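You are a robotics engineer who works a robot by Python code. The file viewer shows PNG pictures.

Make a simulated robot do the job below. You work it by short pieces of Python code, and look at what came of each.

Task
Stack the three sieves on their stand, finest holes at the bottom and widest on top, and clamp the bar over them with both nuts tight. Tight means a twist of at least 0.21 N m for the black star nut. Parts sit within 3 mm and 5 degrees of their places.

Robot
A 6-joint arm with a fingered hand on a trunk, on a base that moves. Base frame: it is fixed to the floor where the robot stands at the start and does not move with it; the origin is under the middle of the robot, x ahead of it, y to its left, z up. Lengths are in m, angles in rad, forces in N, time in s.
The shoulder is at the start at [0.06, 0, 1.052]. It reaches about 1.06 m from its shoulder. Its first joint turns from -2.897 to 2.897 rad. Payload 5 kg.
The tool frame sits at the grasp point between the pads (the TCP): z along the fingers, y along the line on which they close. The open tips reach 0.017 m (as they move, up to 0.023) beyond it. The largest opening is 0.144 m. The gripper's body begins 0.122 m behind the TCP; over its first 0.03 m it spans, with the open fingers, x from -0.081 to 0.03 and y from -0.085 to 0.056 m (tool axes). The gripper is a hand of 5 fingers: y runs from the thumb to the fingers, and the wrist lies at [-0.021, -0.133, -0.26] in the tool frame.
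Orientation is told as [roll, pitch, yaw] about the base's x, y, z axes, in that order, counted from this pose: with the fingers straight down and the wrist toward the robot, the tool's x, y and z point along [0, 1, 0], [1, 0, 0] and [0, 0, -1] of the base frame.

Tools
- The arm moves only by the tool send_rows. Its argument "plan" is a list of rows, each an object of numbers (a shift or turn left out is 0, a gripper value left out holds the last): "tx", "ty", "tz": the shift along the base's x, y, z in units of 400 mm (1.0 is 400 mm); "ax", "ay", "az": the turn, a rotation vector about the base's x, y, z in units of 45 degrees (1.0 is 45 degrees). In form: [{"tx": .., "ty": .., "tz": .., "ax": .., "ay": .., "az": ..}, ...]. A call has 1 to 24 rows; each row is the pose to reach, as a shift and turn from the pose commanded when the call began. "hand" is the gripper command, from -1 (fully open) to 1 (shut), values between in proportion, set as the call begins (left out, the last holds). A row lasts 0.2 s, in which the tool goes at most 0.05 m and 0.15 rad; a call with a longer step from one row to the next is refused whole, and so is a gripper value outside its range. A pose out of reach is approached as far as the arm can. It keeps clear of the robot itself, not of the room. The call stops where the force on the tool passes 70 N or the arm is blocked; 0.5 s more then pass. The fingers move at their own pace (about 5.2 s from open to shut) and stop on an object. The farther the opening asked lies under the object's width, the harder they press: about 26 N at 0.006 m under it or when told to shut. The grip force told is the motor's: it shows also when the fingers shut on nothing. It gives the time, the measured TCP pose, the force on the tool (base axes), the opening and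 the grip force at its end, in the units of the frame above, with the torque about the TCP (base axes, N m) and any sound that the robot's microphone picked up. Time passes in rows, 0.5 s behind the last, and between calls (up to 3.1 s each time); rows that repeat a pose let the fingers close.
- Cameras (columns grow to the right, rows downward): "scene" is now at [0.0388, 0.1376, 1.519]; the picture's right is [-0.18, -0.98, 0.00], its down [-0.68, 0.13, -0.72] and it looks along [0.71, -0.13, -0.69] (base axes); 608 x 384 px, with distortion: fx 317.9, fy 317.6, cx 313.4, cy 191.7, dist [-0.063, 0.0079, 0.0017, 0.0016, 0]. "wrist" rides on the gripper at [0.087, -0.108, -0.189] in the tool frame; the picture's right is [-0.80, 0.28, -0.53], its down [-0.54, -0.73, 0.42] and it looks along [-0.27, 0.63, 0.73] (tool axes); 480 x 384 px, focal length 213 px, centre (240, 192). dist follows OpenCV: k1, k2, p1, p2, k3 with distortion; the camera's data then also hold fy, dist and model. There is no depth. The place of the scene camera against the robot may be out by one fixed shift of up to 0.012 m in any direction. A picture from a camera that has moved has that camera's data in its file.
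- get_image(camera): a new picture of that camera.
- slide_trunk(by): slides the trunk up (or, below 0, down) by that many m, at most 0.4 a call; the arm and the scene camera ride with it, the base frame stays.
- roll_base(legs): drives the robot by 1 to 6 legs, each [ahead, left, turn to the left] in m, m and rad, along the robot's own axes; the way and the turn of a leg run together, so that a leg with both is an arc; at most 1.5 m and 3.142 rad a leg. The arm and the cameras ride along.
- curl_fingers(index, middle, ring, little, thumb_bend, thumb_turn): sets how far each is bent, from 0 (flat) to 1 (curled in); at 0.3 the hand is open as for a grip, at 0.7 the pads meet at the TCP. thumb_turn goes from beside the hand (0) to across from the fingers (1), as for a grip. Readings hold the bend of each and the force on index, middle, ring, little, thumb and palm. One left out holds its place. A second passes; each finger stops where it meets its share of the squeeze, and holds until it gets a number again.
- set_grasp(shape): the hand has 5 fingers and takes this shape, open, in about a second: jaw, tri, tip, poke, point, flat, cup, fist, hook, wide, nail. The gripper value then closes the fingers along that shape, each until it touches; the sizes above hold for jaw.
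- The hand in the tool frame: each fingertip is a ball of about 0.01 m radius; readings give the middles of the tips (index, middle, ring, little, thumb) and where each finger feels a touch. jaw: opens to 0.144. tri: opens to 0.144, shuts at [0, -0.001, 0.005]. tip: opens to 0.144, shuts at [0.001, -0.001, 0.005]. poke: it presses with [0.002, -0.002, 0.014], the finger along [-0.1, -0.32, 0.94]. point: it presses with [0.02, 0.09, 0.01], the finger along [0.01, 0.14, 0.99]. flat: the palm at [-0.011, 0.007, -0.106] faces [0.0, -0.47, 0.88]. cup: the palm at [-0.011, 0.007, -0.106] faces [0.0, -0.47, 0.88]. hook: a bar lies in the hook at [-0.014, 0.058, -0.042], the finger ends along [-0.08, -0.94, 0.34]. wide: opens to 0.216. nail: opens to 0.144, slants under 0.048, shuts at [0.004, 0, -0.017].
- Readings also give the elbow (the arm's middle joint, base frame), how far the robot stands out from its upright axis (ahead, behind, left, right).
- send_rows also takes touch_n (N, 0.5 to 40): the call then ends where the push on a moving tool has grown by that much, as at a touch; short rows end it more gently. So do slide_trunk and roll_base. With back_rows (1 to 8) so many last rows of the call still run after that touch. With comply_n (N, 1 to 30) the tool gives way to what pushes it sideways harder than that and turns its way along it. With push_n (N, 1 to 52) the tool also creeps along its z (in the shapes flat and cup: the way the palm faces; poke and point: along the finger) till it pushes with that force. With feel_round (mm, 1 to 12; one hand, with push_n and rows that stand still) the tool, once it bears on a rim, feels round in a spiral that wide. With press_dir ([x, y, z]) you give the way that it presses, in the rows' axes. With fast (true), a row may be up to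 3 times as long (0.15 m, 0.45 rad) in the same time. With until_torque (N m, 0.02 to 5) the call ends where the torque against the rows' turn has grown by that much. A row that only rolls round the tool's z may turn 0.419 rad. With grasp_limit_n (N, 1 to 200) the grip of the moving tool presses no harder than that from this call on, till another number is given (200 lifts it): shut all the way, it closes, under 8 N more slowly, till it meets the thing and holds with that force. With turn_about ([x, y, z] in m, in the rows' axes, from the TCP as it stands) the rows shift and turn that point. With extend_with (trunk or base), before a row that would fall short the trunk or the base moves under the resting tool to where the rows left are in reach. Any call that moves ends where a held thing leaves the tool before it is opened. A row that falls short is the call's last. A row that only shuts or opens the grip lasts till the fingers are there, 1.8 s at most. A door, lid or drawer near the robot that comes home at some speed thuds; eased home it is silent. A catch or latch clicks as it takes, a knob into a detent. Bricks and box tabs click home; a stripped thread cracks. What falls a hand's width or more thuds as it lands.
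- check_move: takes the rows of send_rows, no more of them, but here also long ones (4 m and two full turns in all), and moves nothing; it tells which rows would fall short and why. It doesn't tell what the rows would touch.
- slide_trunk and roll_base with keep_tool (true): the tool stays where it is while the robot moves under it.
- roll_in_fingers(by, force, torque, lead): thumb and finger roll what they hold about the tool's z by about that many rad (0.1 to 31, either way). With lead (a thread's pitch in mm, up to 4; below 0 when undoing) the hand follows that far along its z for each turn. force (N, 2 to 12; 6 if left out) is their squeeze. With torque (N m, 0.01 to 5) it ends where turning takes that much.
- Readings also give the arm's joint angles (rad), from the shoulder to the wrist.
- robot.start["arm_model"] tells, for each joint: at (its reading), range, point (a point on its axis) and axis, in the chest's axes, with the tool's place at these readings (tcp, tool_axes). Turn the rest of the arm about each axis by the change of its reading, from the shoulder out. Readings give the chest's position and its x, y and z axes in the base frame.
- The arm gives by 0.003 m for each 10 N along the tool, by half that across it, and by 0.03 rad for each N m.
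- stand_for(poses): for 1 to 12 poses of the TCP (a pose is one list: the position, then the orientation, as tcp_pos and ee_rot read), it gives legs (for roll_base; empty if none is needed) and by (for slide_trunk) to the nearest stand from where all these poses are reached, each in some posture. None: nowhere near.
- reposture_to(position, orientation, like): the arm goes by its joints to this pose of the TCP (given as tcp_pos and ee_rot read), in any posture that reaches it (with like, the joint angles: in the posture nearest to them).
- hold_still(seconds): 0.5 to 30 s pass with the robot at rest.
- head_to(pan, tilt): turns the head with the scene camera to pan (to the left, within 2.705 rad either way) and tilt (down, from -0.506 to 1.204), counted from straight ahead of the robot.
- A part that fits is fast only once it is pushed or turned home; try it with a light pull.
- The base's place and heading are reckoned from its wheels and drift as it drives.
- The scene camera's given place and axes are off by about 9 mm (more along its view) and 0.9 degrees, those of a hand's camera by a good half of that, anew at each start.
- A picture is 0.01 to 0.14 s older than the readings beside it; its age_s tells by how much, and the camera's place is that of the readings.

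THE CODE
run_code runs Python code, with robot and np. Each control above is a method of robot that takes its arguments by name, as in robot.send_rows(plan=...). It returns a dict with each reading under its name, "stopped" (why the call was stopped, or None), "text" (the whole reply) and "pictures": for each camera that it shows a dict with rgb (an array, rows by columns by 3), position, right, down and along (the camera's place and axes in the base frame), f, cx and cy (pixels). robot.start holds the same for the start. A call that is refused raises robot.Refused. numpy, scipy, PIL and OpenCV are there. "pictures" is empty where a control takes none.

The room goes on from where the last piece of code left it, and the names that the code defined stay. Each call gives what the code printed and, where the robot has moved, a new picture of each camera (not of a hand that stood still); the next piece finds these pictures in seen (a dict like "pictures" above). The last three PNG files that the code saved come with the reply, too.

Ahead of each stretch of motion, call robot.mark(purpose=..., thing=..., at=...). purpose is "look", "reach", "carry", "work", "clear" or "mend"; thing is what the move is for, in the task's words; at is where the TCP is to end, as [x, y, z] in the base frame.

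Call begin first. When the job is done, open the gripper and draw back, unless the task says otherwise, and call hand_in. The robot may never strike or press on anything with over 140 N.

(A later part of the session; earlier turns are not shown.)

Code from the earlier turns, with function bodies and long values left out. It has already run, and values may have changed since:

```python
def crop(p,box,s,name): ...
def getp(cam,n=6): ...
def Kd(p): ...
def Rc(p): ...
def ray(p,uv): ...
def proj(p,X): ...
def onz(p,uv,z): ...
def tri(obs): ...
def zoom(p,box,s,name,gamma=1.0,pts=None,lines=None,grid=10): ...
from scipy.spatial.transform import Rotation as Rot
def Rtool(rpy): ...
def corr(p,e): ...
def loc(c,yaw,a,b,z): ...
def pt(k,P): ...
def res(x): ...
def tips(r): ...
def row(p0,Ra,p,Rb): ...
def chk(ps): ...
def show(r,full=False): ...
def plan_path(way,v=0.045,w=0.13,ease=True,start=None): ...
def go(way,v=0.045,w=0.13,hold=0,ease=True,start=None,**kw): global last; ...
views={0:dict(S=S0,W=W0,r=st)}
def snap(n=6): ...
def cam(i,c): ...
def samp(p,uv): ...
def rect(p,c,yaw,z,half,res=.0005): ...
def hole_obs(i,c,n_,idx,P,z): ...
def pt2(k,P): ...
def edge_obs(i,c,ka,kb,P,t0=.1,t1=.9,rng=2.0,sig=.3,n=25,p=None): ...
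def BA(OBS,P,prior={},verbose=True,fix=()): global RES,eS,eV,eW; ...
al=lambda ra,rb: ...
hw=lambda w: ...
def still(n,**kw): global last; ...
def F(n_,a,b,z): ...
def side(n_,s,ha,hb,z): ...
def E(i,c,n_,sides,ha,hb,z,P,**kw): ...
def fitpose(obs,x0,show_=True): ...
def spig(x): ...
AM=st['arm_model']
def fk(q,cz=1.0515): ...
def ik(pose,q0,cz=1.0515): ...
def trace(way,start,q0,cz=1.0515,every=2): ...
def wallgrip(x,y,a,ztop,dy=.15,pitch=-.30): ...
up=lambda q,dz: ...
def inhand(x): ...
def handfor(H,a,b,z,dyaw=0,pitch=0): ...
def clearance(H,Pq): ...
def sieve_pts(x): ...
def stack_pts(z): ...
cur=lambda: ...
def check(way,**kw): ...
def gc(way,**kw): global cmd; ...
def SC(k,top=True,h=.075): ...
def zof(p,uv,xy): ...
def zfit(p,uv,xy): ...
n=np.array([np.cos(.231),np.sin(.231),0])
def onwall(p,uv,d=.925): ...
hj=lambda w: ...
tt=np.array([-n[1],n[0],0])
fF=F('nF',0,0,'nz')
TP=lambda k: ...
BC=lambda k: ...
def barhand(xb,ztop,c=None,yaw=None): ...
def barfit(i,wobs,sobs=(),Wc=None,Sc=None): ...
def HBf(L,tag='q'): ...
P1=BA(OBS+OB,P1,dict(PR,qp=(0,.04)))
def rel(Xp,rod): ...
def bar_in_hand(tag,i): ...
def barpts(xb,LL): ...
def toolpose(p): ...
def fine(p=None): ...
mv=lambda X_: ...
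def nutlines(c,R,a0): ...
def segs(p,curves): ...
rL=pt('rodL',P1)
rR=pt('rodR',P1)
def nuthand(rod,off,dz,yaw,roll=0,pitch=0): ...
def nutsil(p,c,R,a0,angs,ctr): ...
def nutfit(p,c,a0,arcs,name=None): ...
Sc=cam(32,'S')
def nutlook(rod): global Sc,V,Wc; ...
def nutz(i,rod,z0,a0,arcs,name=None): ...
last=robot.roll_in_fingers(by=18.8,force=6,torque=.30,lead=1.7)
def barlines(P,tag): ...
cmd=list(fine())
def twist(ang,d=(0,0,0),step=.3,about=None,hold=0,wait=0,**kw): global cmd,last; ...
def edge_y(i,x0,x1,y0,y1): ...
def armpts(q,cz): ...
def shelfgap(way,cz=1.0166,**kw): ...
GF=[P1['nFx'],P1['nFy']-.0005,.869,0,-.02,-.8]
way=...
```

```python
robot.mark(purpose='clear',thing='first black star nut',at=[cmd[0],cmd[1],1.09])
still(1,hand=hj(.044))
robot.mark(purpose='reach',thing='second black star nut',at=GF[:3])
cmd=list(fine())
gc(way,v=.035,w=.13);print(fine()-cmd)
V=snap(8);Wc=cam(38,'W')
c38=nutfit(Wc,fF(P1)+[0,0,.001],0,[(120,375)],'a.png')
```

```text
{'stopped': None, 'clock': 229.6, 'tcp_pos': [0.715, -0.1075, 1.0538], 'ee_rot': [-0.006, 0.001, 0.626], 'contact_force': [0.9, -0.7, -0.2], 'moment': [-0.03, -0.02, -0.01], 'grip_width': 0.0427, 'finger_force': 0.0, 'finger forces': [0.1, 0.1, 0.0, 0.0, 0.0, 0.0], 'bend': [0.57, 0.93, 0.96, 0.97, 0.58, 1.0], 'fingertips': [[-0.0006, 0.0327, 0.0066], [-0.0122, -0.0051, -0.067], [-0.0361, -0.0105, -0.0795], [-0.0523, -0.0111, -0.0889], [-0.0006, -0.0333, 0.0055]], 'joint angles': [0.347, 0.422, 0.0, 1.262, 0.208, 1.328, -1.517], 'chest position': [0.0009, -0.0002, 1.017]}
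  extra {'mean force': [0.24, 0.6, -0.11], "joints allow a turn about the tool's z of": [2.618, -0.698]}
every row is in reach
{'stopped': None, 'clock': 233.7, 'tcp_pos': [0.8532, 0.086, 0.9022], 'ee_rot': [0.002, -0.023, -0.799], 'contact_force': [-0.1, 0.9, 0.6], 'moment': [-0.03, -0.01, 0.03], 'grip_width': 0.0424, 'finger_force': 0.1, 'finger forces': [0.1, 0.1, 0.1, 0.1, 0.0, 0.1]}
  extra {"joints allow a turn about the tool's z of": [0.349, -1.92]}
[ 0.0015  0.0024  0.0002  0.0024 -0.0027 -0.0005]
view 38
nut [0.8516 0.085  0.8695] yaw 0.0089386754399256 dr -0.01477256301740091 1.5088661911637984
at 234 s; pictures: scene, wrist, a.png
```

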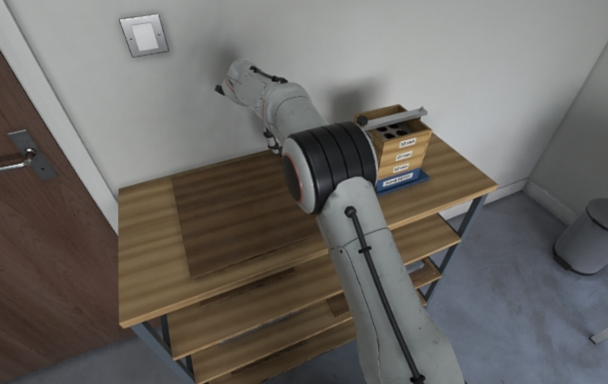

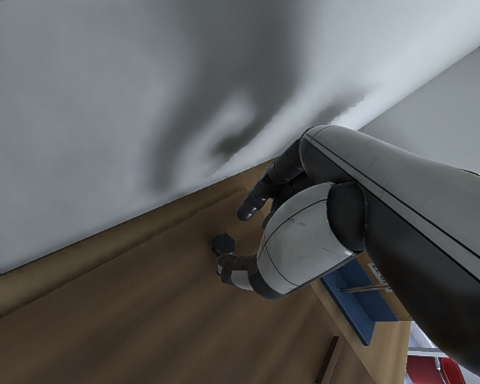

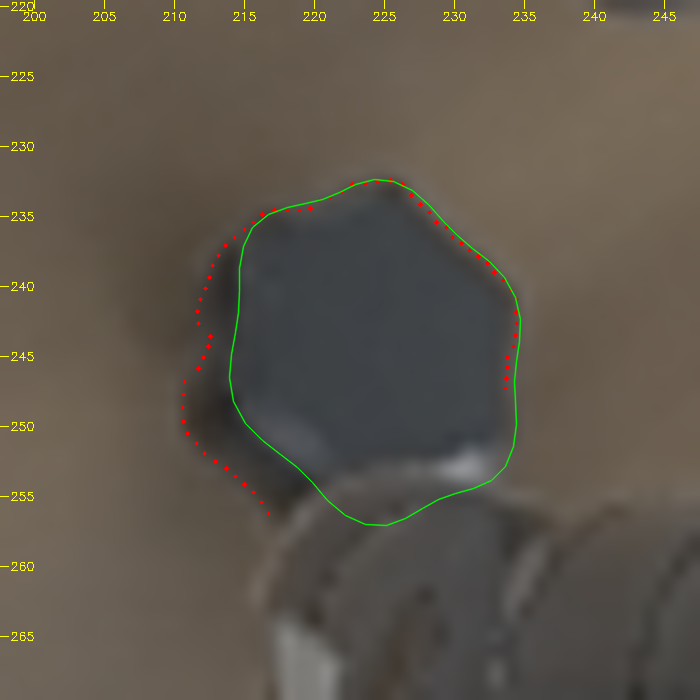

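```python
GF[0]-=.0004;GF[1]-=.0012
gc([GF],v=.016,hand=hj(.039));print(fine())
still(2,hand=1,grasp_limit_n=9)
V=snap(8);Wc=cam(39,'W');a_,R_=toolpose(V['W'])
c39=nutfit(Wc,np.r_[(a_+R_@[-.001,-.001,0])[:2],.8695],0,[(150,245),(310,395)],'a.png');print('in tool',R_.T@(c39[0]-a_))
HN=nuthand(rR,[-.0005,-.001,.019],.006,.3,0,-.015)
way=[[GF[0]-.005,GF[1],.94,0,-.02,-.8],[.69,.06,1.0,0,-.02,-.35],[.65,-.06,1.11,0,-.02,.05],[.72,-.26,1.10,0,-.015,.28],up(HN,.025),HN]
shelfgap(way,v=.04);check(way,v=.04)
for yw in(-1.3,-1.0,.6,.8,.95): print(yw,ik(np.r_[rR[:2],1.06,0,0,yw],[.4,.5,0,1.2,0,1.2,-.5],1.0166))
```

```text
every row is in reach
{'stopped': None, 'clock': 234.9, 'tcp_pos': [0.8522, 0.0847, 0.8685], 'ee_rot': [0.0, -0.02, -0.801], 'contact_force': [-0.6, 0.5, -0.6], 'moment': [0.0, 0.01, 0.0], 'grip_width': 0.0422, 'finger_force': 0.1, 'finger forces': [0.0, 0.1, 0.0, 0.0, 0.1, 0.0]}
  extra {"joints allow a turn about the tool's z of": [0.349, -1.92]}
[ 0.8518  0.0838  0.8679  0.0009 -0.0209 -0.7981]
{'stopped': None, 'clock': 236.8, 'tcp_pos': [0.8522, 0.0848, 0.8686], 'ee_rot': [0.0, -0.02, -0.801], 'contact_force': [-0.9, -0.1, 0.9], 'moment': [-0.02, 0.0, 0.03], 'grip_width': 0.0286, 'finger_force': 8.7, 'finger forces': [6.6, 0.0, 0.0, 0.1, 6.6, 0.0], 'bend': [0.63, 0.98, 0.99, 1.0, 0.62, 1.0], 'fingertips': [[0.0011, 0.0223, 0.0057], [-0.013, -0.0051, -0.0782], [-0.0345, -0.009, -0.0875], [-0.0518, -0.0093, -0.096], [0.0, -0.0234, 0.0037]], 'joint angles': [-0.244, 0.869, 0.0, 1.011, -1.009, 1.176, 1.026], 'chest position': [0.002, 0.0014, 1.0168]}
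  extra {'mean force': [0.06, -0.21, -0.09], 'touch': [[0.0014, 0.015, 0.0053], None, None, None, [0.0008, -0.014, 0.0044]], "joints allow a turn about the tool's z of": [0.349, -1.92]}
view 39
nut [0.8521 0.0826 0.8695] yaw 0.015805173366291485 dr -0.5655161654001732 3.3460479015512585
in tool [-0.0006  0.0012 -0.0014]
[ 0.848  0.083  0.888  0.    -0.02  -0.796] a,b [0.172 0.249] shelf 0.231
[ 0.833  0.081  0.923  0.    -0.02  -0.757] a,b [0.156 0.251] shelf 0.209
[ 0.805  0.077  0.951  0.    -0.02  -0.681] a,b [0.129 0.253] shelf 0.182
[ 0.772  0.072  0.969  0.    -0.02  -0.585] a,b [0.095 0.256] shelf 0.164
[ 0.737  0.064  0.984  0.    -0.02  -0.478] a,b [0.059 0.257] shelf 0.152
[ 0.707  0.05   1.004  0.    -0.02  -0.367] a,b [0.027 0.249] shelf 0.147
[ 0.685  0.028  1.028  0.    -0.02  -0.257] a,b [0.    0.234] shelf 0.148
[ 0.671  0.002  1.053  0.    -0.02  -0.158] a,b [-0.019  0.212] shelf 0.15
[ 0.664 -0.028  1.076  0.    -0.02  -0.067] a,b [-0.033  0.184] shelf 0.152
[ 0.663 -0.063  1.093  0.    -0.019  0.015] a,b [-0.042  0.15 ] shelf 0.147
[ 0.668 -0.1    1.102  0.    -0.019  0.083] a,b [-0.045  0.112] shelf 0.144
[ 0.678 -0.138  1.105  0.    -0.018  0.138] a,b [-0.045  0.074] shelf 0.141
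[ 0.69  -0.175  1.104  0.    -0.017  0.182] a,b [-0.041  0.035] shelf 0.138
[ 0.704 -0.211  1.102  0.    -0.016  0.223] a,b [-0.036 -0.004] shelf 0.134
[ 0.72  -0.246  1.1    0.    -0.015  0.262] a,b [-0.028 -0.042] shelf 0.129
[ 0.743 -0.277  1.097  0.    -0.015  0.291] a,b [-0.013 -0.077] shelf 0.12
[ 0.759 -0.29   1.082  0.    -0.015  0.299] a,b [-0.    -0.093] shelf 0.119
[ 0.76  -0.291  1.071  0.    -0.015  0.3  ] a,b [ 0.001 -0.094] shelf 0.123
every row is in reach
-1.3 (array([ 0.2568,  0.6952,  0.    ,  0.833 , -1.0243,  1.5463,  0.6568]), np.float64(2.220446049250313e-16))
-1.0 (array([ 0.3037,  0.5831,  0.    ,  1.0113, -0.805 ,  1.2589,  0.4704]), np.float64(1.1102230246251565e-16))
0.6 (array([ 0.5694,  1.0579,  0.    ,  0.2052, -0.0322,  1.9191, -1.6917]), np.float64(0.0031267266337286245))
0.8 (array([ 0.5772,  1.0668,  0.    ,  0.2052, -0.0305,  2.0148, -1.9149]), np.float64(0.013376627833978257))
0.95 (array([ 0.5787,  1.0722,  0.    ,  0.2052, -0.0498,  2.0936, -2.0843]), np.float64(0.021216883304291945))
at 237 s; pictures: scene, wrist, a.png
```

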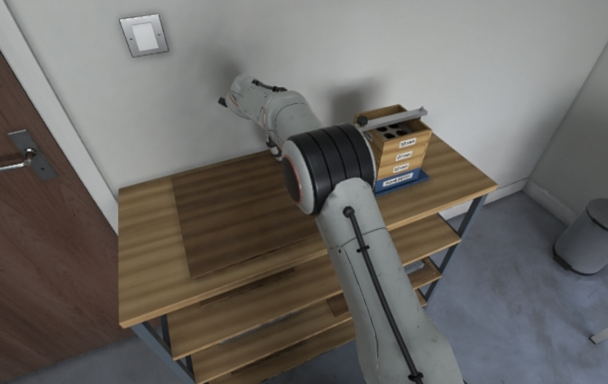

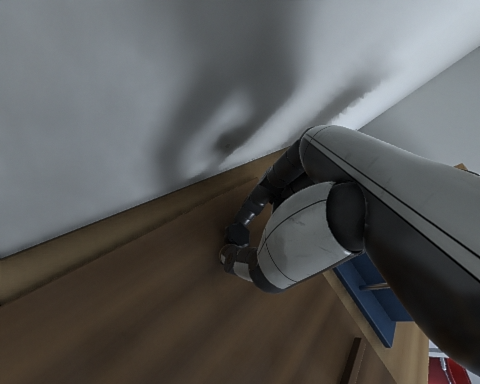

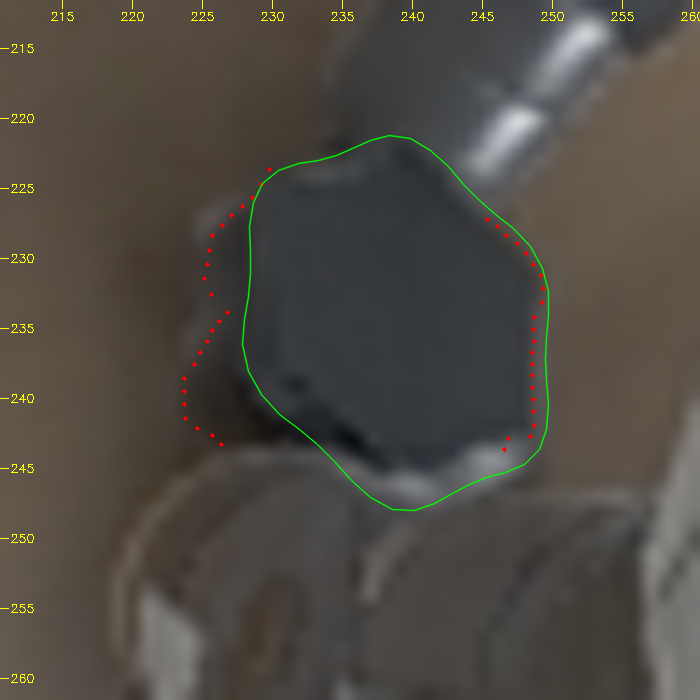

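```python
HN=nuthand(rR,[.0008,.0003,.0185],.006,.15,0,-.015)
way[-3:]=[[.72,-.26,1.10,0,-.015,.14],up(HN,.025),HN]
robot.mark(purpose='carry',thing='second black star nut',at=list(np.array(HN[:3])-[0,0,.012]))
gc(way,v=.036);print(fine()-cmd)
V=snap(8);Wc=cam(40,'W');Sc=cam(40,'S');a_,R_=toolpose(V['W']);cN=a_+R_@[0,0,-.001]
c40=nutfit(Wc,cN,.96,[(175,245),(310,395)],'c.png');print('in tool',R_.T@(c40[0]-a_),'rod',rR)
zoom(Wc,(200,205,275,285),13,'a.png',0.6,pts=proj(Wc,[rR]),grid=5)
zoom(Sc,(395,80,445,125),18,'b.png',0.6,lines=segs(Sc,nutlines(cN,np.eye(3),.96)[1:]),pts=proj(Sc,[rR]),grid=5)
```

```text
every row is in reach
{'stopped': None, 'clock': 242.1, 'tcp_pos': [0.759, -0.2925, 1.0695], 'ee_rot': [-0.004, -0.021, 0.153], 'contact_force': [0.2, -0.5, -0.8], 'moment': [-0.02, 0.02, 0.02], 'grip_width': 0.028, 'finger_force': 8.9, 'finger forces': [6.6, 0.1, 0.0, 0.0, 6.6, 0.0]}
  extra {'touch': [[0.0012, 0.0148, 0.0046], None, None, None, [0.0008, -0.014, 0.0041]], "joints allow a turn about the tool's z of": [1.745, -0.349]}
[ 0.0008  0.0007 -0.0009 -0.0029 -0.005   0.0039]
view 40
nut [ 0.761  -0.2925  1.0702] yaw 0.9723536686481947 dr -0.022626082775118576 0.877604065697625
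in tool [-0.0008  0.0007 -0.001 ] rod [ 0.7599 -0.2916  1.0456]
at 242 s; pictures: scene, wrist, c.png, a.png, b.png
```

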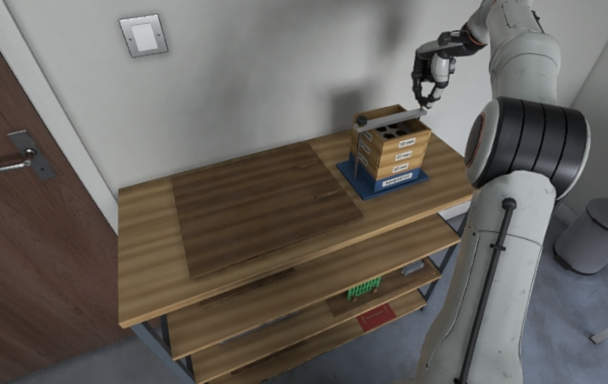

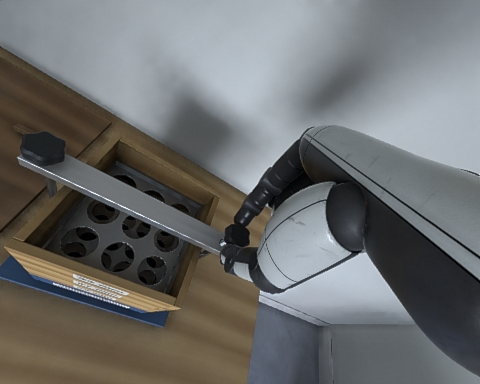

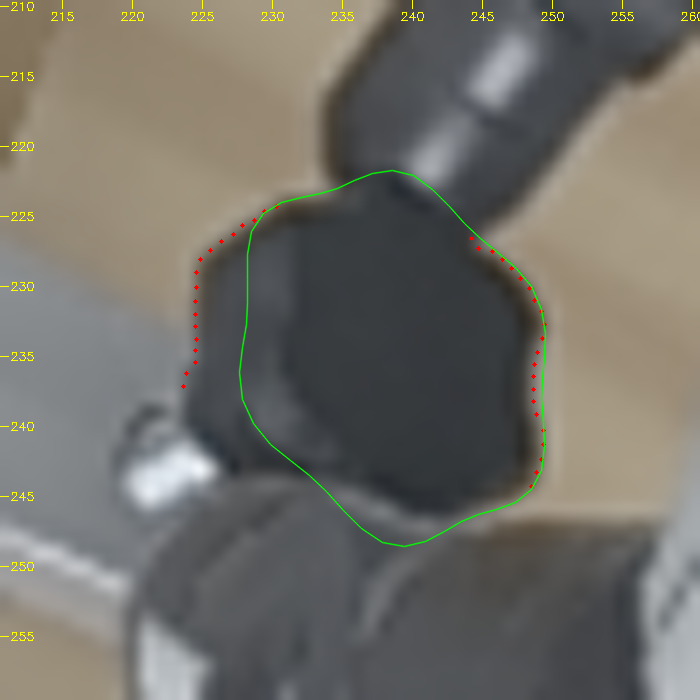

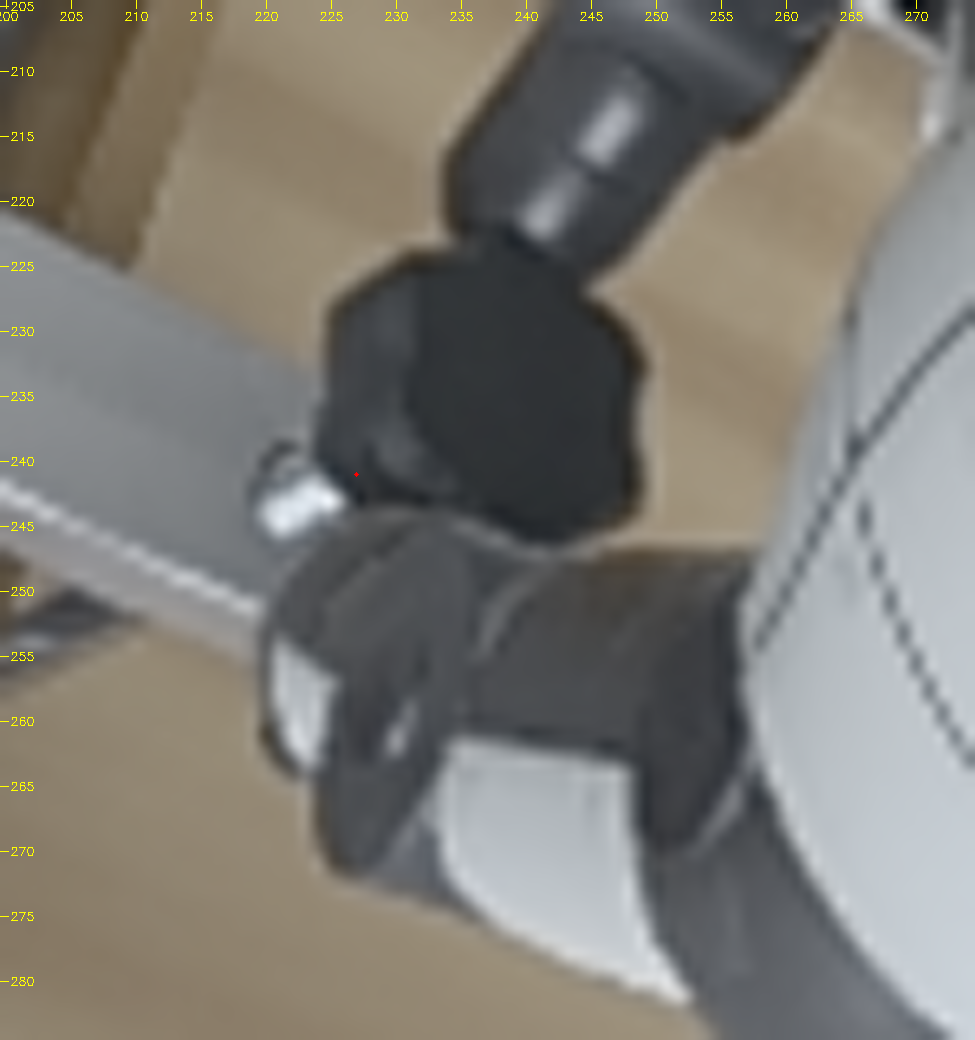

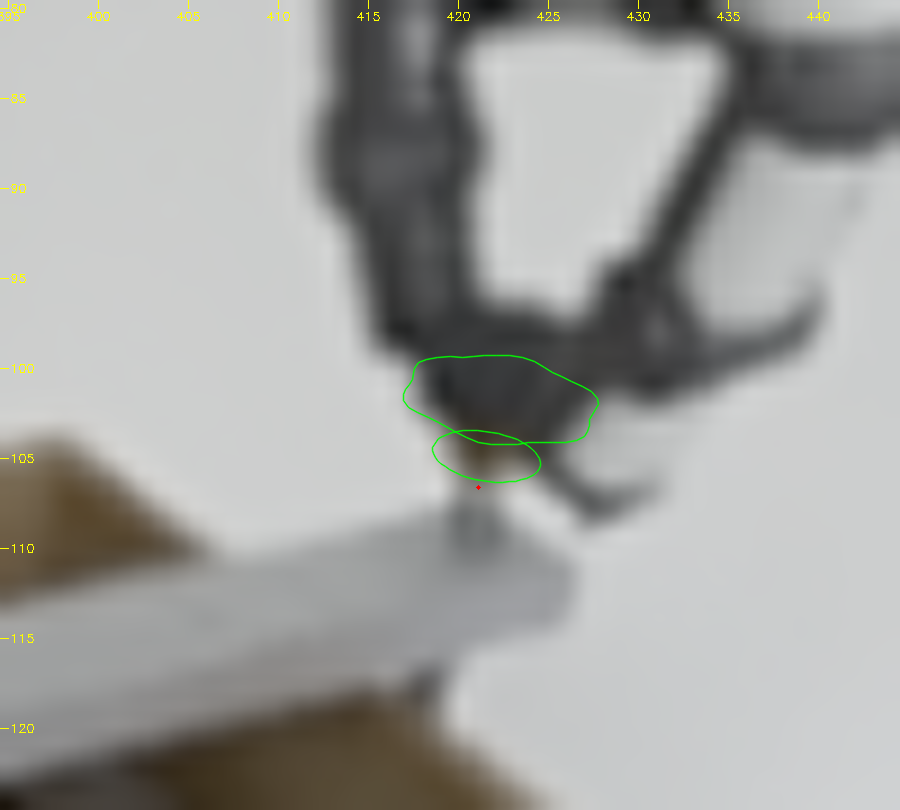

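```python
q=np.array(cmd)+[-.0013,0,0,0,.005,0]
gc([up(q,-.002),up(q,-.005),up(q,-.016)],v=.0025,touch_n=2.5)
print(fine())
nutlook(rR)
nutz(41,rR,fine()[2]+.001,.97,[(165,245),(310,395)],'c.png')
```

```text
every row is in reach
{'stopped': "stopped in row 9: the force on the tool changed by as much as was asked; the commanded pose now lies on the row's line, as far along as the tool got", 'clock': 244.3, 'tcp_pos': [0.7578, -0.2915, 1.0578], 'ee_rot': [0.0, -0.012, 0.154], 'contact_force': [0.1, 0.4, 1.6], 'moment': [-0.03, -0.02, 0.01], 'grip_width': 0.028, 'finger_force': 9.0, 'finger forces': [6.7, 0.0, 0.0, 0.0, 6.9, 0.0]}
  extra {'touch': [[0.0009, 0.0149, 0.0057], None, None, None, [0.0008, -0.0143, 0.0033]], "joints allow a turn about the tool's z of": [1.745, -0.349], 'stopped in row 9': "the force on the tool changed by as much as was asked; the commanded pose now lies on the row's line, as far along as the tool got"}
[ 0.7582 -0.2915  1.0569 -0.0006 -0.0114  0.1534]
view 41
nut [ 0.7589 -0.2922  1.0579] yaw 0.9639512570627748 dr 0.036272752402146884 0.993664582837915
   z 1.0571 resid px [-0.4606 -0.8485]
at 244 s; pictures: scene, wrist, a.png, b.png, c.png
```

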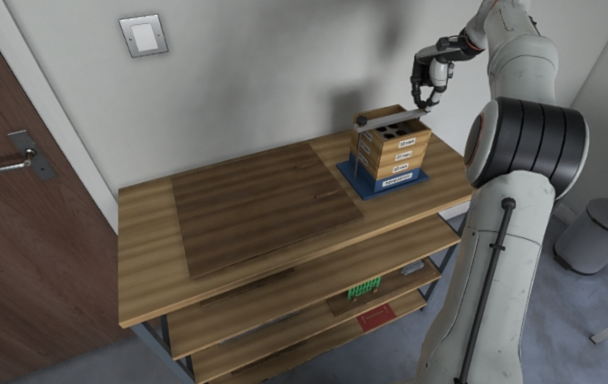

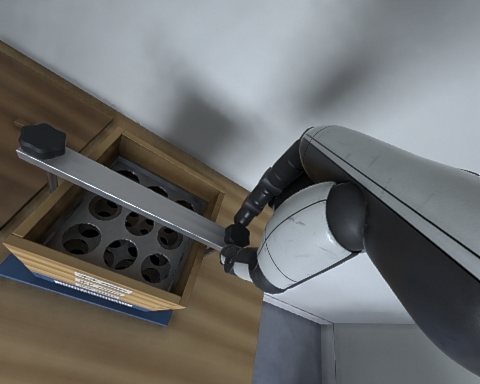

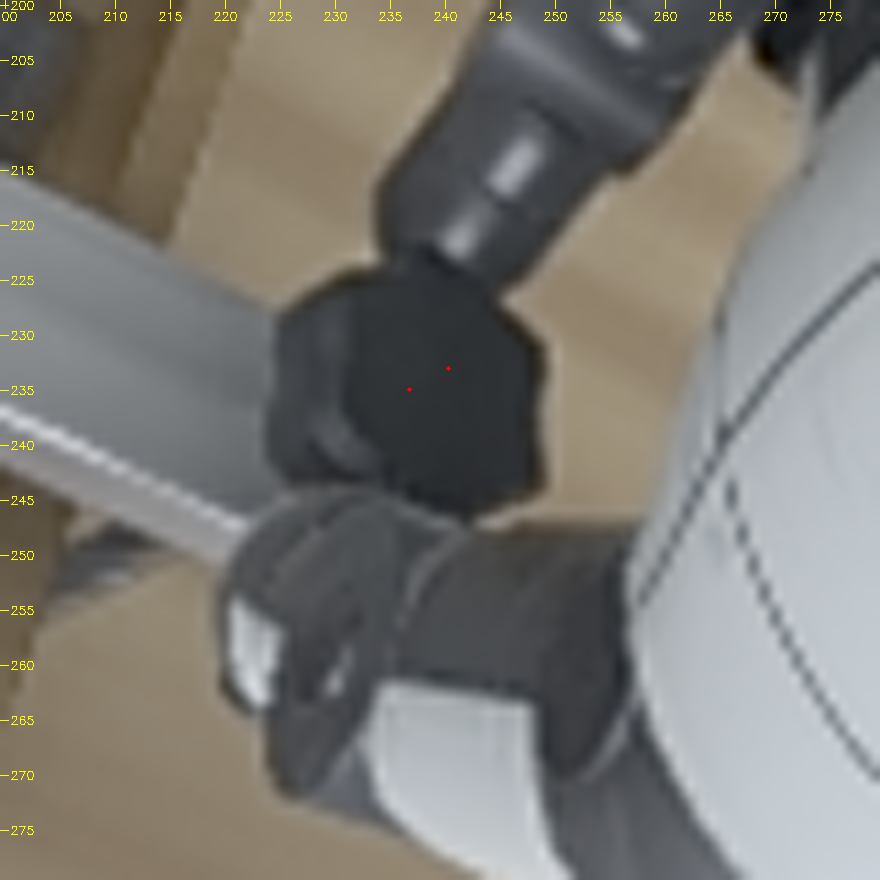

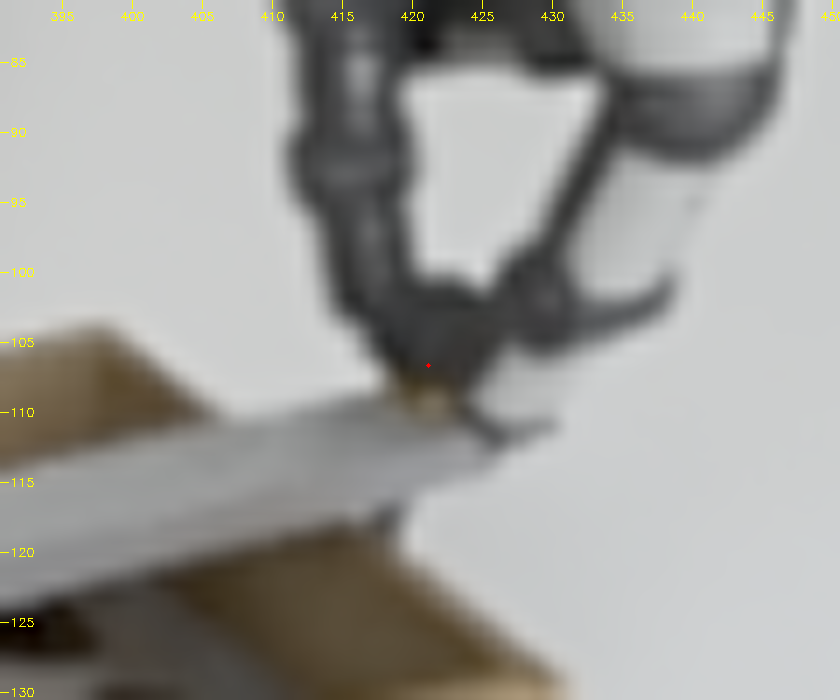

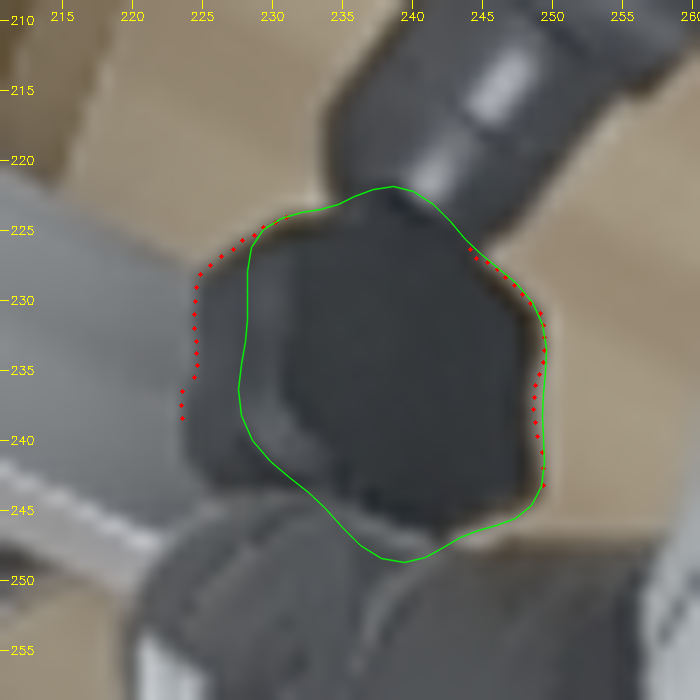

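```python
robot.mark(purpose='work',thing='second black star nut',at=[rR[0],rR[1],1.0525])
last=robot.roll_in_fingers(by=18.8,force=6,lead=1.4); print(last['text']); print(fine())
nutlook(rR)
```

```text
clock: 297.8
tcp_pos: [0.7595, -0.2904, 1.0529]
ee_rot: [0.0, -0.011, 0.154]
contact_force: [0.4, 0.2, -0.3]
moment: [0.0, 0.0, -0.01]
grip_width: 0.0339
finger_force: 0.1
shape: tip
bend: [0.61, 0.96, 0.97, 0.98, 0.63, 1.0]
finger forces: [0.1, 0.0, 0.0, 0.0, 0.1, 0.0]
fingertips: [[0.0086, 0.0252, 0.0058], [-0.0124, -0.0049, -0.0727], [-0.0354, -0.0096, -0.0842], [-0.0518, -0.0083, -0.0914], [-0.0085, -0.0262, 0.0043]]
joint angles: [0.531, 0.651, 0.0, 0.92, 0.103, 1.267, -1.154]
elbow: [0.273, -0.1239, 1.2719]
trunk travel left (down, up): [-0.426, 0.164]
robot x, y, heading: [0.0013, 0.0009, 0.001]
stands out: [0.821, 0.319, 0.319, 0.394]
chest position: [0.0012, -0.0012, 1.0164]
chest axes: [[1.0, 0.0, -0.0014], [0.0, 1.0, 0.0006], [0.0014, -0.0006, 1.0]]
head pan, tilt: [-0.183, 0.766]
fingers rolled: 18.745
strokes: 27
stopped: it turns too hard, or the strokes slip, at about 0.12 N m
[ 0.7591 -0.2908  1.0529  0.0008 -0.0115  0.1544]
view 42
at 298 s; pictures: scene, wrist, a.png, b.png
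```

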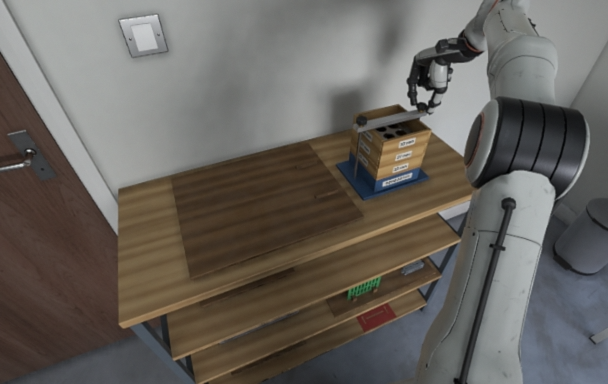

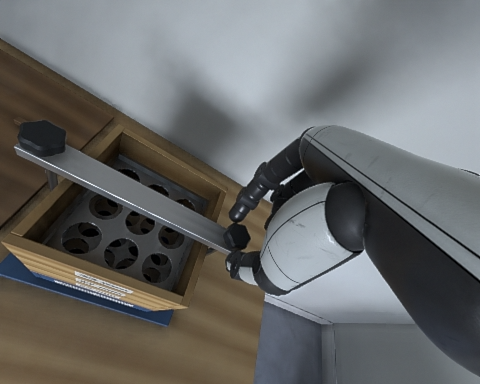

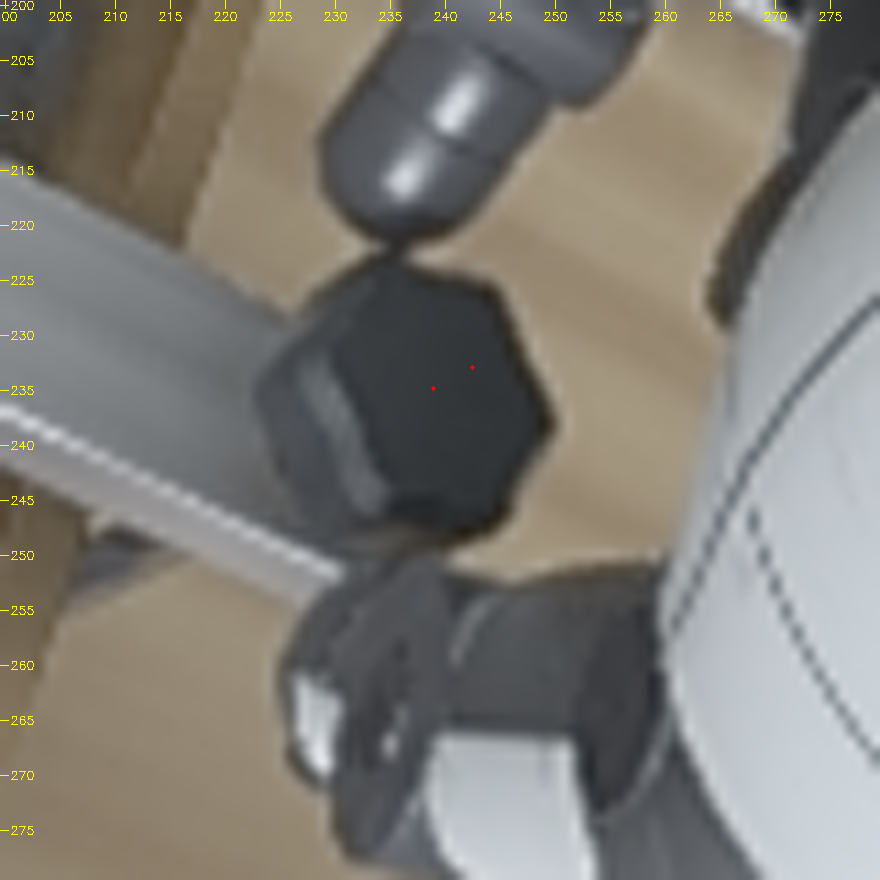

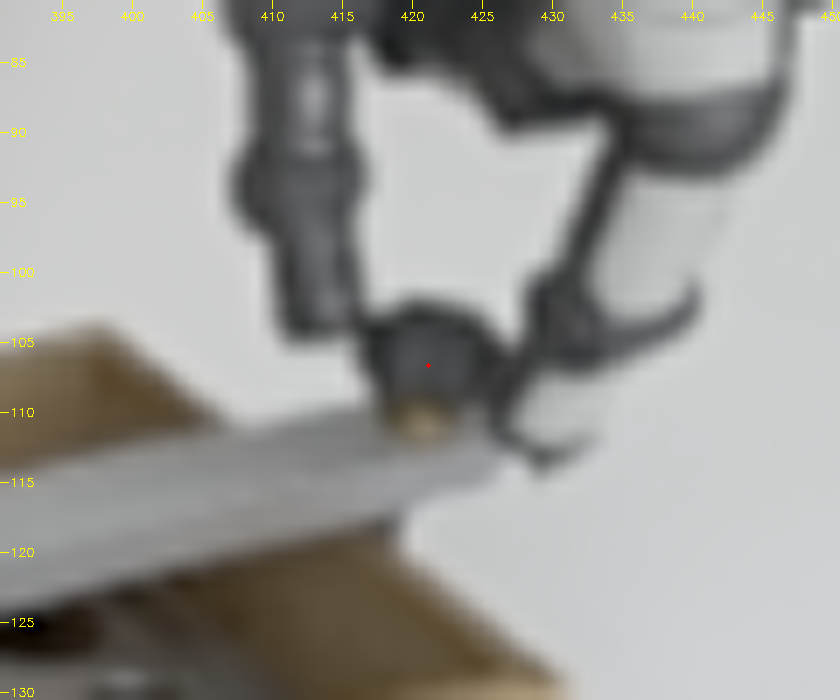

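```python
def ft(N=20):
    a=[]
    for i in range(N):
        r=robot.get_image(camera='wrist')
        if 'moment' not in r: print(list(r)); return
        a.append(list(r['contact_force'])+list(r['moment']))
    print('F,M',np.mean(a,0),'sd',np.std(a,0),r['clock']); return np.mean(a,0)
print(edge_y(42,408,411,107,114),edge_y(41,408,411,107,114),edge_y(33,408,411,107,114))
c42=nutfit(Wc,np.r_[rR[:2],1.0525],.4,[(165,250),(285,410)])
still(3,hand=1,grasp_limit_n=200); f0=ft()
```

```text
(np.float64(110.63913441024079), array([180., 180., 181., 165., 116.,  88.,  89.])) (np.float64(110.07373540856031), array([179., 180., 178., 149., 108., 103., 108.])) (np.float64(110.80211081794195), array([181., 181., 182., 175., 148., 129., 128.]))
nut [ 0.7599 -0.2921  1.0525] yaw 0.5083999427192668 dr 0.090513141868913 1.6710743682949027
{'stopped': None, 'clock': 299.5, 'tcp_pos': [0.7595, -0.2903, 1.0526], 'ee_rot': [0.0, -0.012, 0.154], 'contact_force': [-0.3, 0.5, 0.0], 'moment': [0.01, -0.02, -0.02], 'grip_width': 0.0232, 'finger_force': 26.3, 'finger forces': [23.7, 0.0, 0.0, 0.0, 23.7, 0.1], 'bend': [0.63, 0.99, 1.0, 1.0, 0.63, 1.0], 'fingertips': [[0.0005, 0.0213, 0.0058], [-0.0119, -0.0058, -0.0802], [-0.0358, -0.0096, -0.0916], [-0.0516, -0.0089, -0.0984], [-0.0003, -0.0217, 0.0042]], 'joint angles': [0.531, 0.651, 0.0, 0.92, 0.103, 1.267, -1.154], 'chest position': [0.0012, -0.0012, 1.0164]}
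  extra {'mean force': [0.12, -0.02, 0.07], 'touch': [[-0.0004, 0.0155, 0.0055], None, None, None, [0.0002, -0.014, 0.0036]], "joints allow a turn about the tool's z of": [1.745, -0.349]}
['stopped', 'text', 'taken', 'pictures']
at 300 s; pictures: scene, wrist
```

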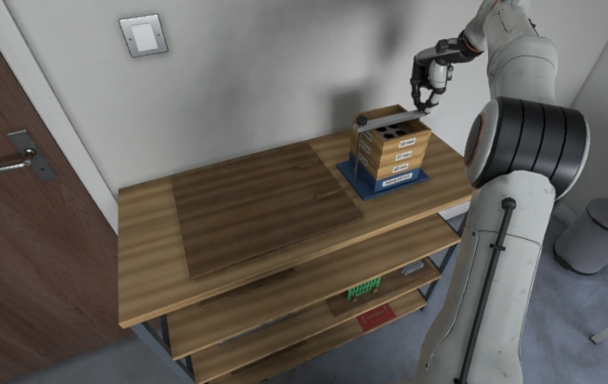

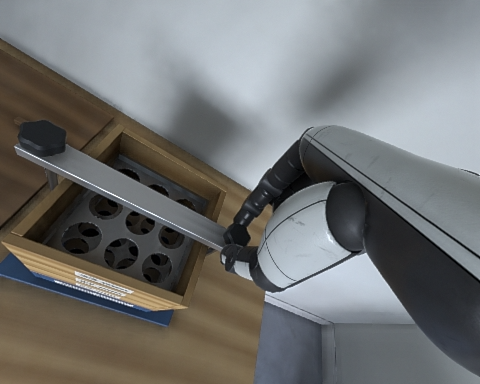

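```python
twist(-.9,step=.05,until_torque=.27,about=[.0007,0,0]); print(last['text'])
nutlook(rR)
c43=nutfit(Wc,np.r_[rR[:2],1.0525],.2,[(165,240),(310,400)],'c.png')
```

```text
{'stopped': 'stopped in row 17: the torque grew by the amount asked; the commanded pose is now the measured one', 'clock': 305.1, 'tcp_pos': [0.7599, -0.29, 1.0524], 'ee_rot': [0.005, -0.015, -0.632], 'contact_force': [-0.8, -0.6, -0.4], 'moment': [0.04, -0.01, 0.26], 'grip_width': 0.0224, 'finger_force': 25.9, 'finger forces': [25.8, 0.0, 0.1, 0.0, 26.9, 0.0]}
  extra {'touch': [[-0.0005, 0.0154, 0.0051], None, None, None, [0.0006, -0.0152, 0.0037]], "joints allow a turn about the tool's z of": [1.047, -1.222], 'stopped in row 17': 'the torque grew by the amount asked; the commanded pose is now the measured one'}
[ 0.7595 -0.2901  1.0534  0.0052 -0.0139 -0.6325]
clock: 305.1
tcp_pos: [0.7599, -0.29, 1.0524]
ee_rot: [0.005, -0.015, -0.632]
contact_force: [-0.8, -0.6, -0.4]
moment: [0.04, -0.01, 0.26]
grip_width: 0.0224
finger_force: 25.9
shape: tip
bend: [0.63, 1.0, 1.0, 1.0, 0.64, 1.0]
finger forces: [25.8, 0.0, 0.1, 0.0, 26.9, 0.0]
fingertips: [[0.002, 0.0213, 0.0061], [-0.0121, -0.0022, -0.0831], [-0.0358, -0.0061, -0.0937], [-0.0528, -0.007, -0.0997], [-0.0005, -0.0216, 0.0037]]
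touch: [[-0.0005, 0.0154, 0.0051], -, -, -, [0.0006, -0.0152, 0.0037]]
joint angles: [0.377, 0.503, 0.0, 1.154, -0.464, 0.99, 0.075]
elbow: [0.2494, -0.0757, 1.3094]
joints allow a turn about the tool's z of: [1.047, -1.222]
trunk travel left (down, up): [-0.426, 0.164]
robot x, y, heading: [0.0013, 0.0009, 0.001]
stands out: [0.818, 0.319, 0.319, 0.381]
chest position: [0.001, -0.0009, 1.0164]
chest axes: [[1.0, 0.0, -0.0013], [0.0, 1.0, 0.0003], [0.0013, -0.0003, 1.0]]
head pan, tilt: [-0.183, 0.766]
stopped in row 17: the torque grew by the amount asked; the commanded pose is now the measured one
view 43
nut [ 0.7595 -0.2925  1.0525] yaw -0.20850737265347774 dr 0.14917830563841297 2.2996716563393527
at 305 s; pictures: scene, wrist, a.png, b.png, c.png
```

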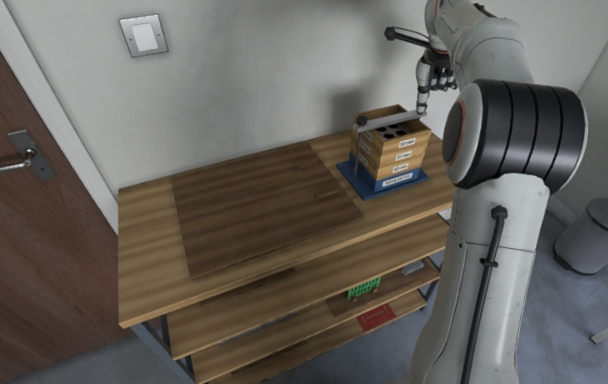

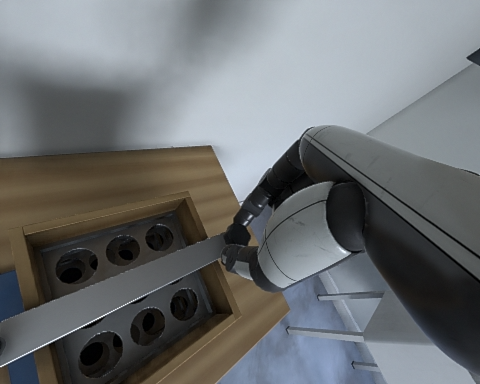

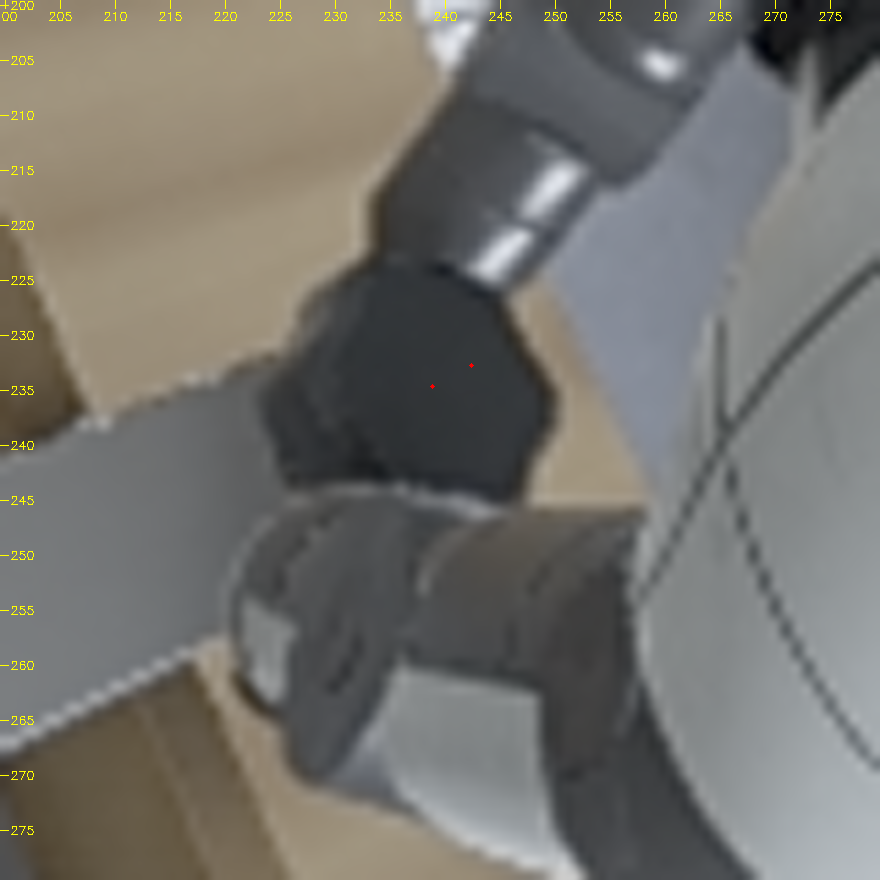

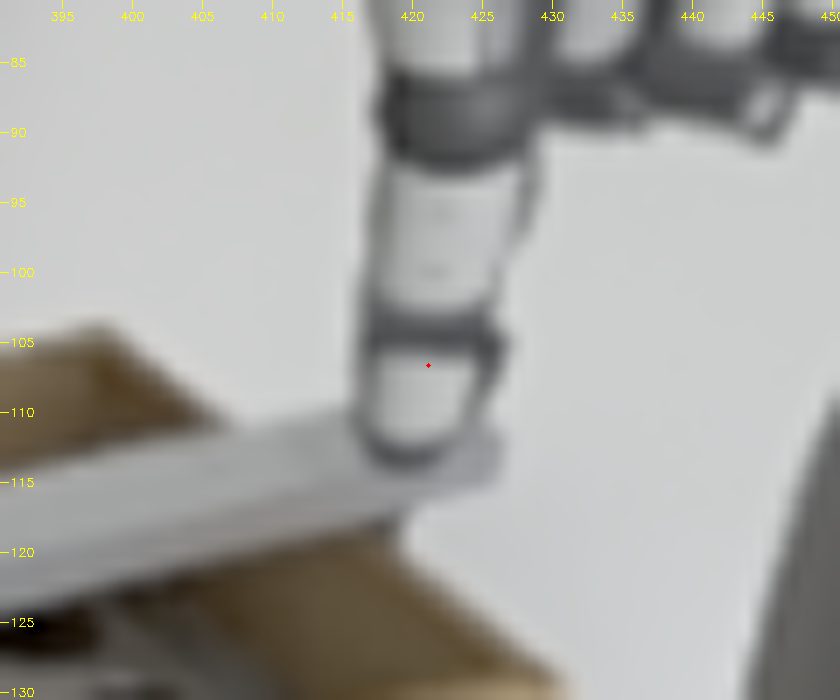

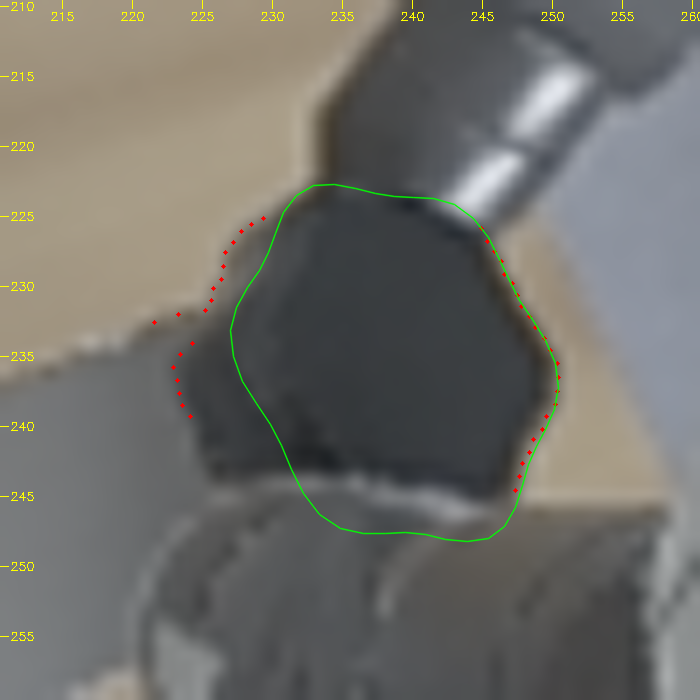

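```python
twist(-.18,step=.045,until_torque=.09,about=[.0005,-.0004,0]); print(last.get('heard'))
V=snap(8);Wc=cam(44,'W')
c44=nutfit(Wc,np.r_[rR[:2],1.0525],-.35,[(185,240),(310,400)],'c.png')
```

```text
{'stopped': None, 'clock': 306.4, 'tcp_pos': [0.7611, -0.2889, 1.0528], 'ee_rot': [0.01, -0.018, -0.81], 'contact_force': [2.8, 3.4, -1.4], 'moment': [0.01, -0.01, 0.24], 'grip_width': 0.0223, 'finger_force': 26.1, 'finger forces': [23.8, 0.0, 0.0, 0.1, 21.5, 0.1]}
  extra {'touch': [[-0.0004, 0.0141, 0.0052], None, None, None, [0.0035, -0.0126, 0.0038]], "joints allow a turn about the tool's z of": [0.873, -1.396]}
[ 0.763  -0.2879  1.0528  0.0121 -0.0167 -0.8101]
None
view 44
nut [ 0.7608 -0.2917  1.0525] yaw -0.3183408391083773 dr 0.18659108510483707 3.424459635361797
at 306 s; pictures: scene, wrist, c.png
```

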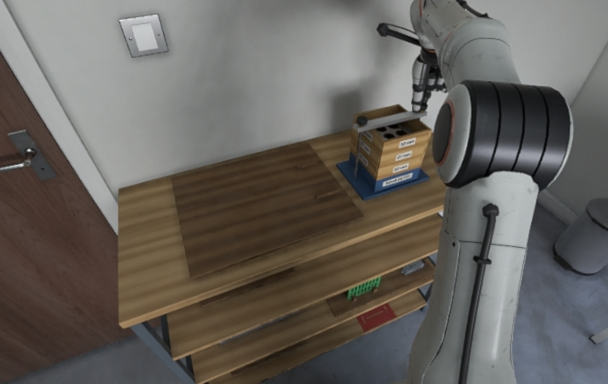

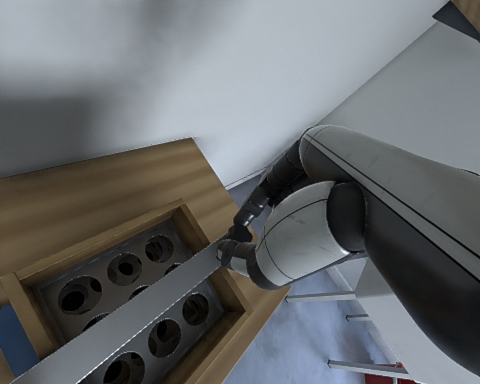

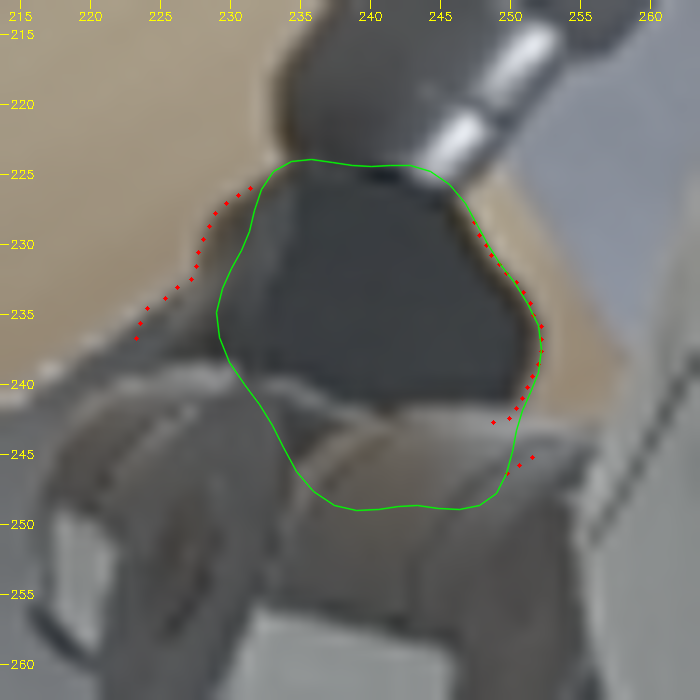

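```python
robot.mark(purpose='clear',thing='second black star nut',at=[rR[0],rR[1],1.085])
still(1,hand=hj(.044)); cmd=list(fine()); print(np.array(cmd))
V=snap(8);Wc=cam(45,'W')
c45=nutfit(Wc,np.r_[rR[:2],1.0525],-.32,[(205,260),(290,400)],'c.png')
GL=[rL[0],rL[1],1.053,0,-.01,.9]
robot.mark(purpose='reach',thing='first black star nut',at=GL[:3])
way=[[cmd[0],cmd[1],1.088,0,-.01,-.72],[.735,-.2,1.088,0,-.01,.1],up(GL,.035),up(GL,.026)]
shelfgap(way,v=.03,w=.135); check(way,v=.03,w=.135)
```

```text
{'stopped': None, 'clock': 308.9, 'tcp_pos': [0.7614, -0.2869, 1.0522], 'ee_rot': [0.009, -0.019, -0.804], 'contact_force': [0.3, -0.5, 0.4], 'moment': [0.01, -0.01, -0.01], 'grip_width': 0.044, 'finger_force': 0.0, 'finger forces': [0.0, 0.0, 0.0, 0.0, 0.0, 0.1], 'bend': [0.57, 0.94, 0.95, 0.97, 0.58, 1.0], 'fingertips': [[0.0, 0.0325, 0.0055], [-0.0133, -0.0048, -0.0686], [-0.0352, -0.0102, -0.0789], [-0.0517, -0.0124, -0.0889], [-0.0003, -0.0339, 0.0046]], 'joint angles': [0.337, 0.522, 0.0, 1.127, -0.635, 1.066, 0.318], 'chest position': [0.0012, -0.0009, 1.0164]}
  extra {'mean force': [0.11, 0.59, 0.2], "joints allow a turn about the tool's z of": [0.873, -1.396]}
[ 0.762  -0.2873  1.0538  0.0114 -0.017  -0.8042]
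view 45
nut [ 0.7594 -0.2927  1.0525] yaw -0.25723039036200535 dr 0.1208368897078251 0.5459697247633933
[ 0.761 -0.285  1.067  0.007 -0.014 -0.751] a,b [ 0.003 -0.089] shelf 0.091
[ 0.758 -0.275  1.08   0.003 -0.012 -0.624] a,b [ 0.002 -0.078] shelf 0.091
[ 0.754 -0.263  1.086  0.001 -0.01  -0.496] a,b [ 0.001 -0.066] shelf 0.098
[ 0.75  -0.25   1.088  0.    -0.01  -0.369] a,b [ 0.    -0.052] shelf 0.105
[ 0.746 -0.236  1.088  0.    -0.01  -0.242] a,b [-0.    -0.038] shelf 0.112
[ 0.742 -0.223  1.088  0.    -0.01  -0.114] a,b [-0.001 -0.024] shelf 0.116
[ 0.738 -0.209  1.088  0.    -0.01   0.013] a,b [-0.002 -0.009] shelf 0.119
[ 0.735 -0.195  1.088  0.    -0.01   0.14 ] a,b [-0.002  0.005] shelf 0.119
[ 0.731 -0.18   1.088  0.    -0.01   0.267] a,b [-0.002  0.02 ] shelf 0.117
[ 0.728 -0.166  1.088  0.    -0.01   0.395] a,b [-0.002  0.035] shelf 0.113
[ 0.725 -0.151  1.088  0.    -0.01   0.522] a,b [-0.002  0.05 ] shelf 0.107
[ 0.722 -0.136  1.088  0.    -0.01   0.649] a,b [-0.001  0.065] shelf 0.099
[ 0.719 -0.121  1.086  0.    -0.01   0.777] a,b [-0.001  0.08 ] shelf 0.09
[ 0.717 -0.111  1.083  0.    -0.01   0.866] a,b [-0.     0.091] shelf 0.084
[ 0.716 -0.107  1.079  0.    -0.01   0.9  ] a,b [-0.     0.095] shelf 0.084
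every row is in reach
at 309 s; pictures: scene, wrist, c.png
```

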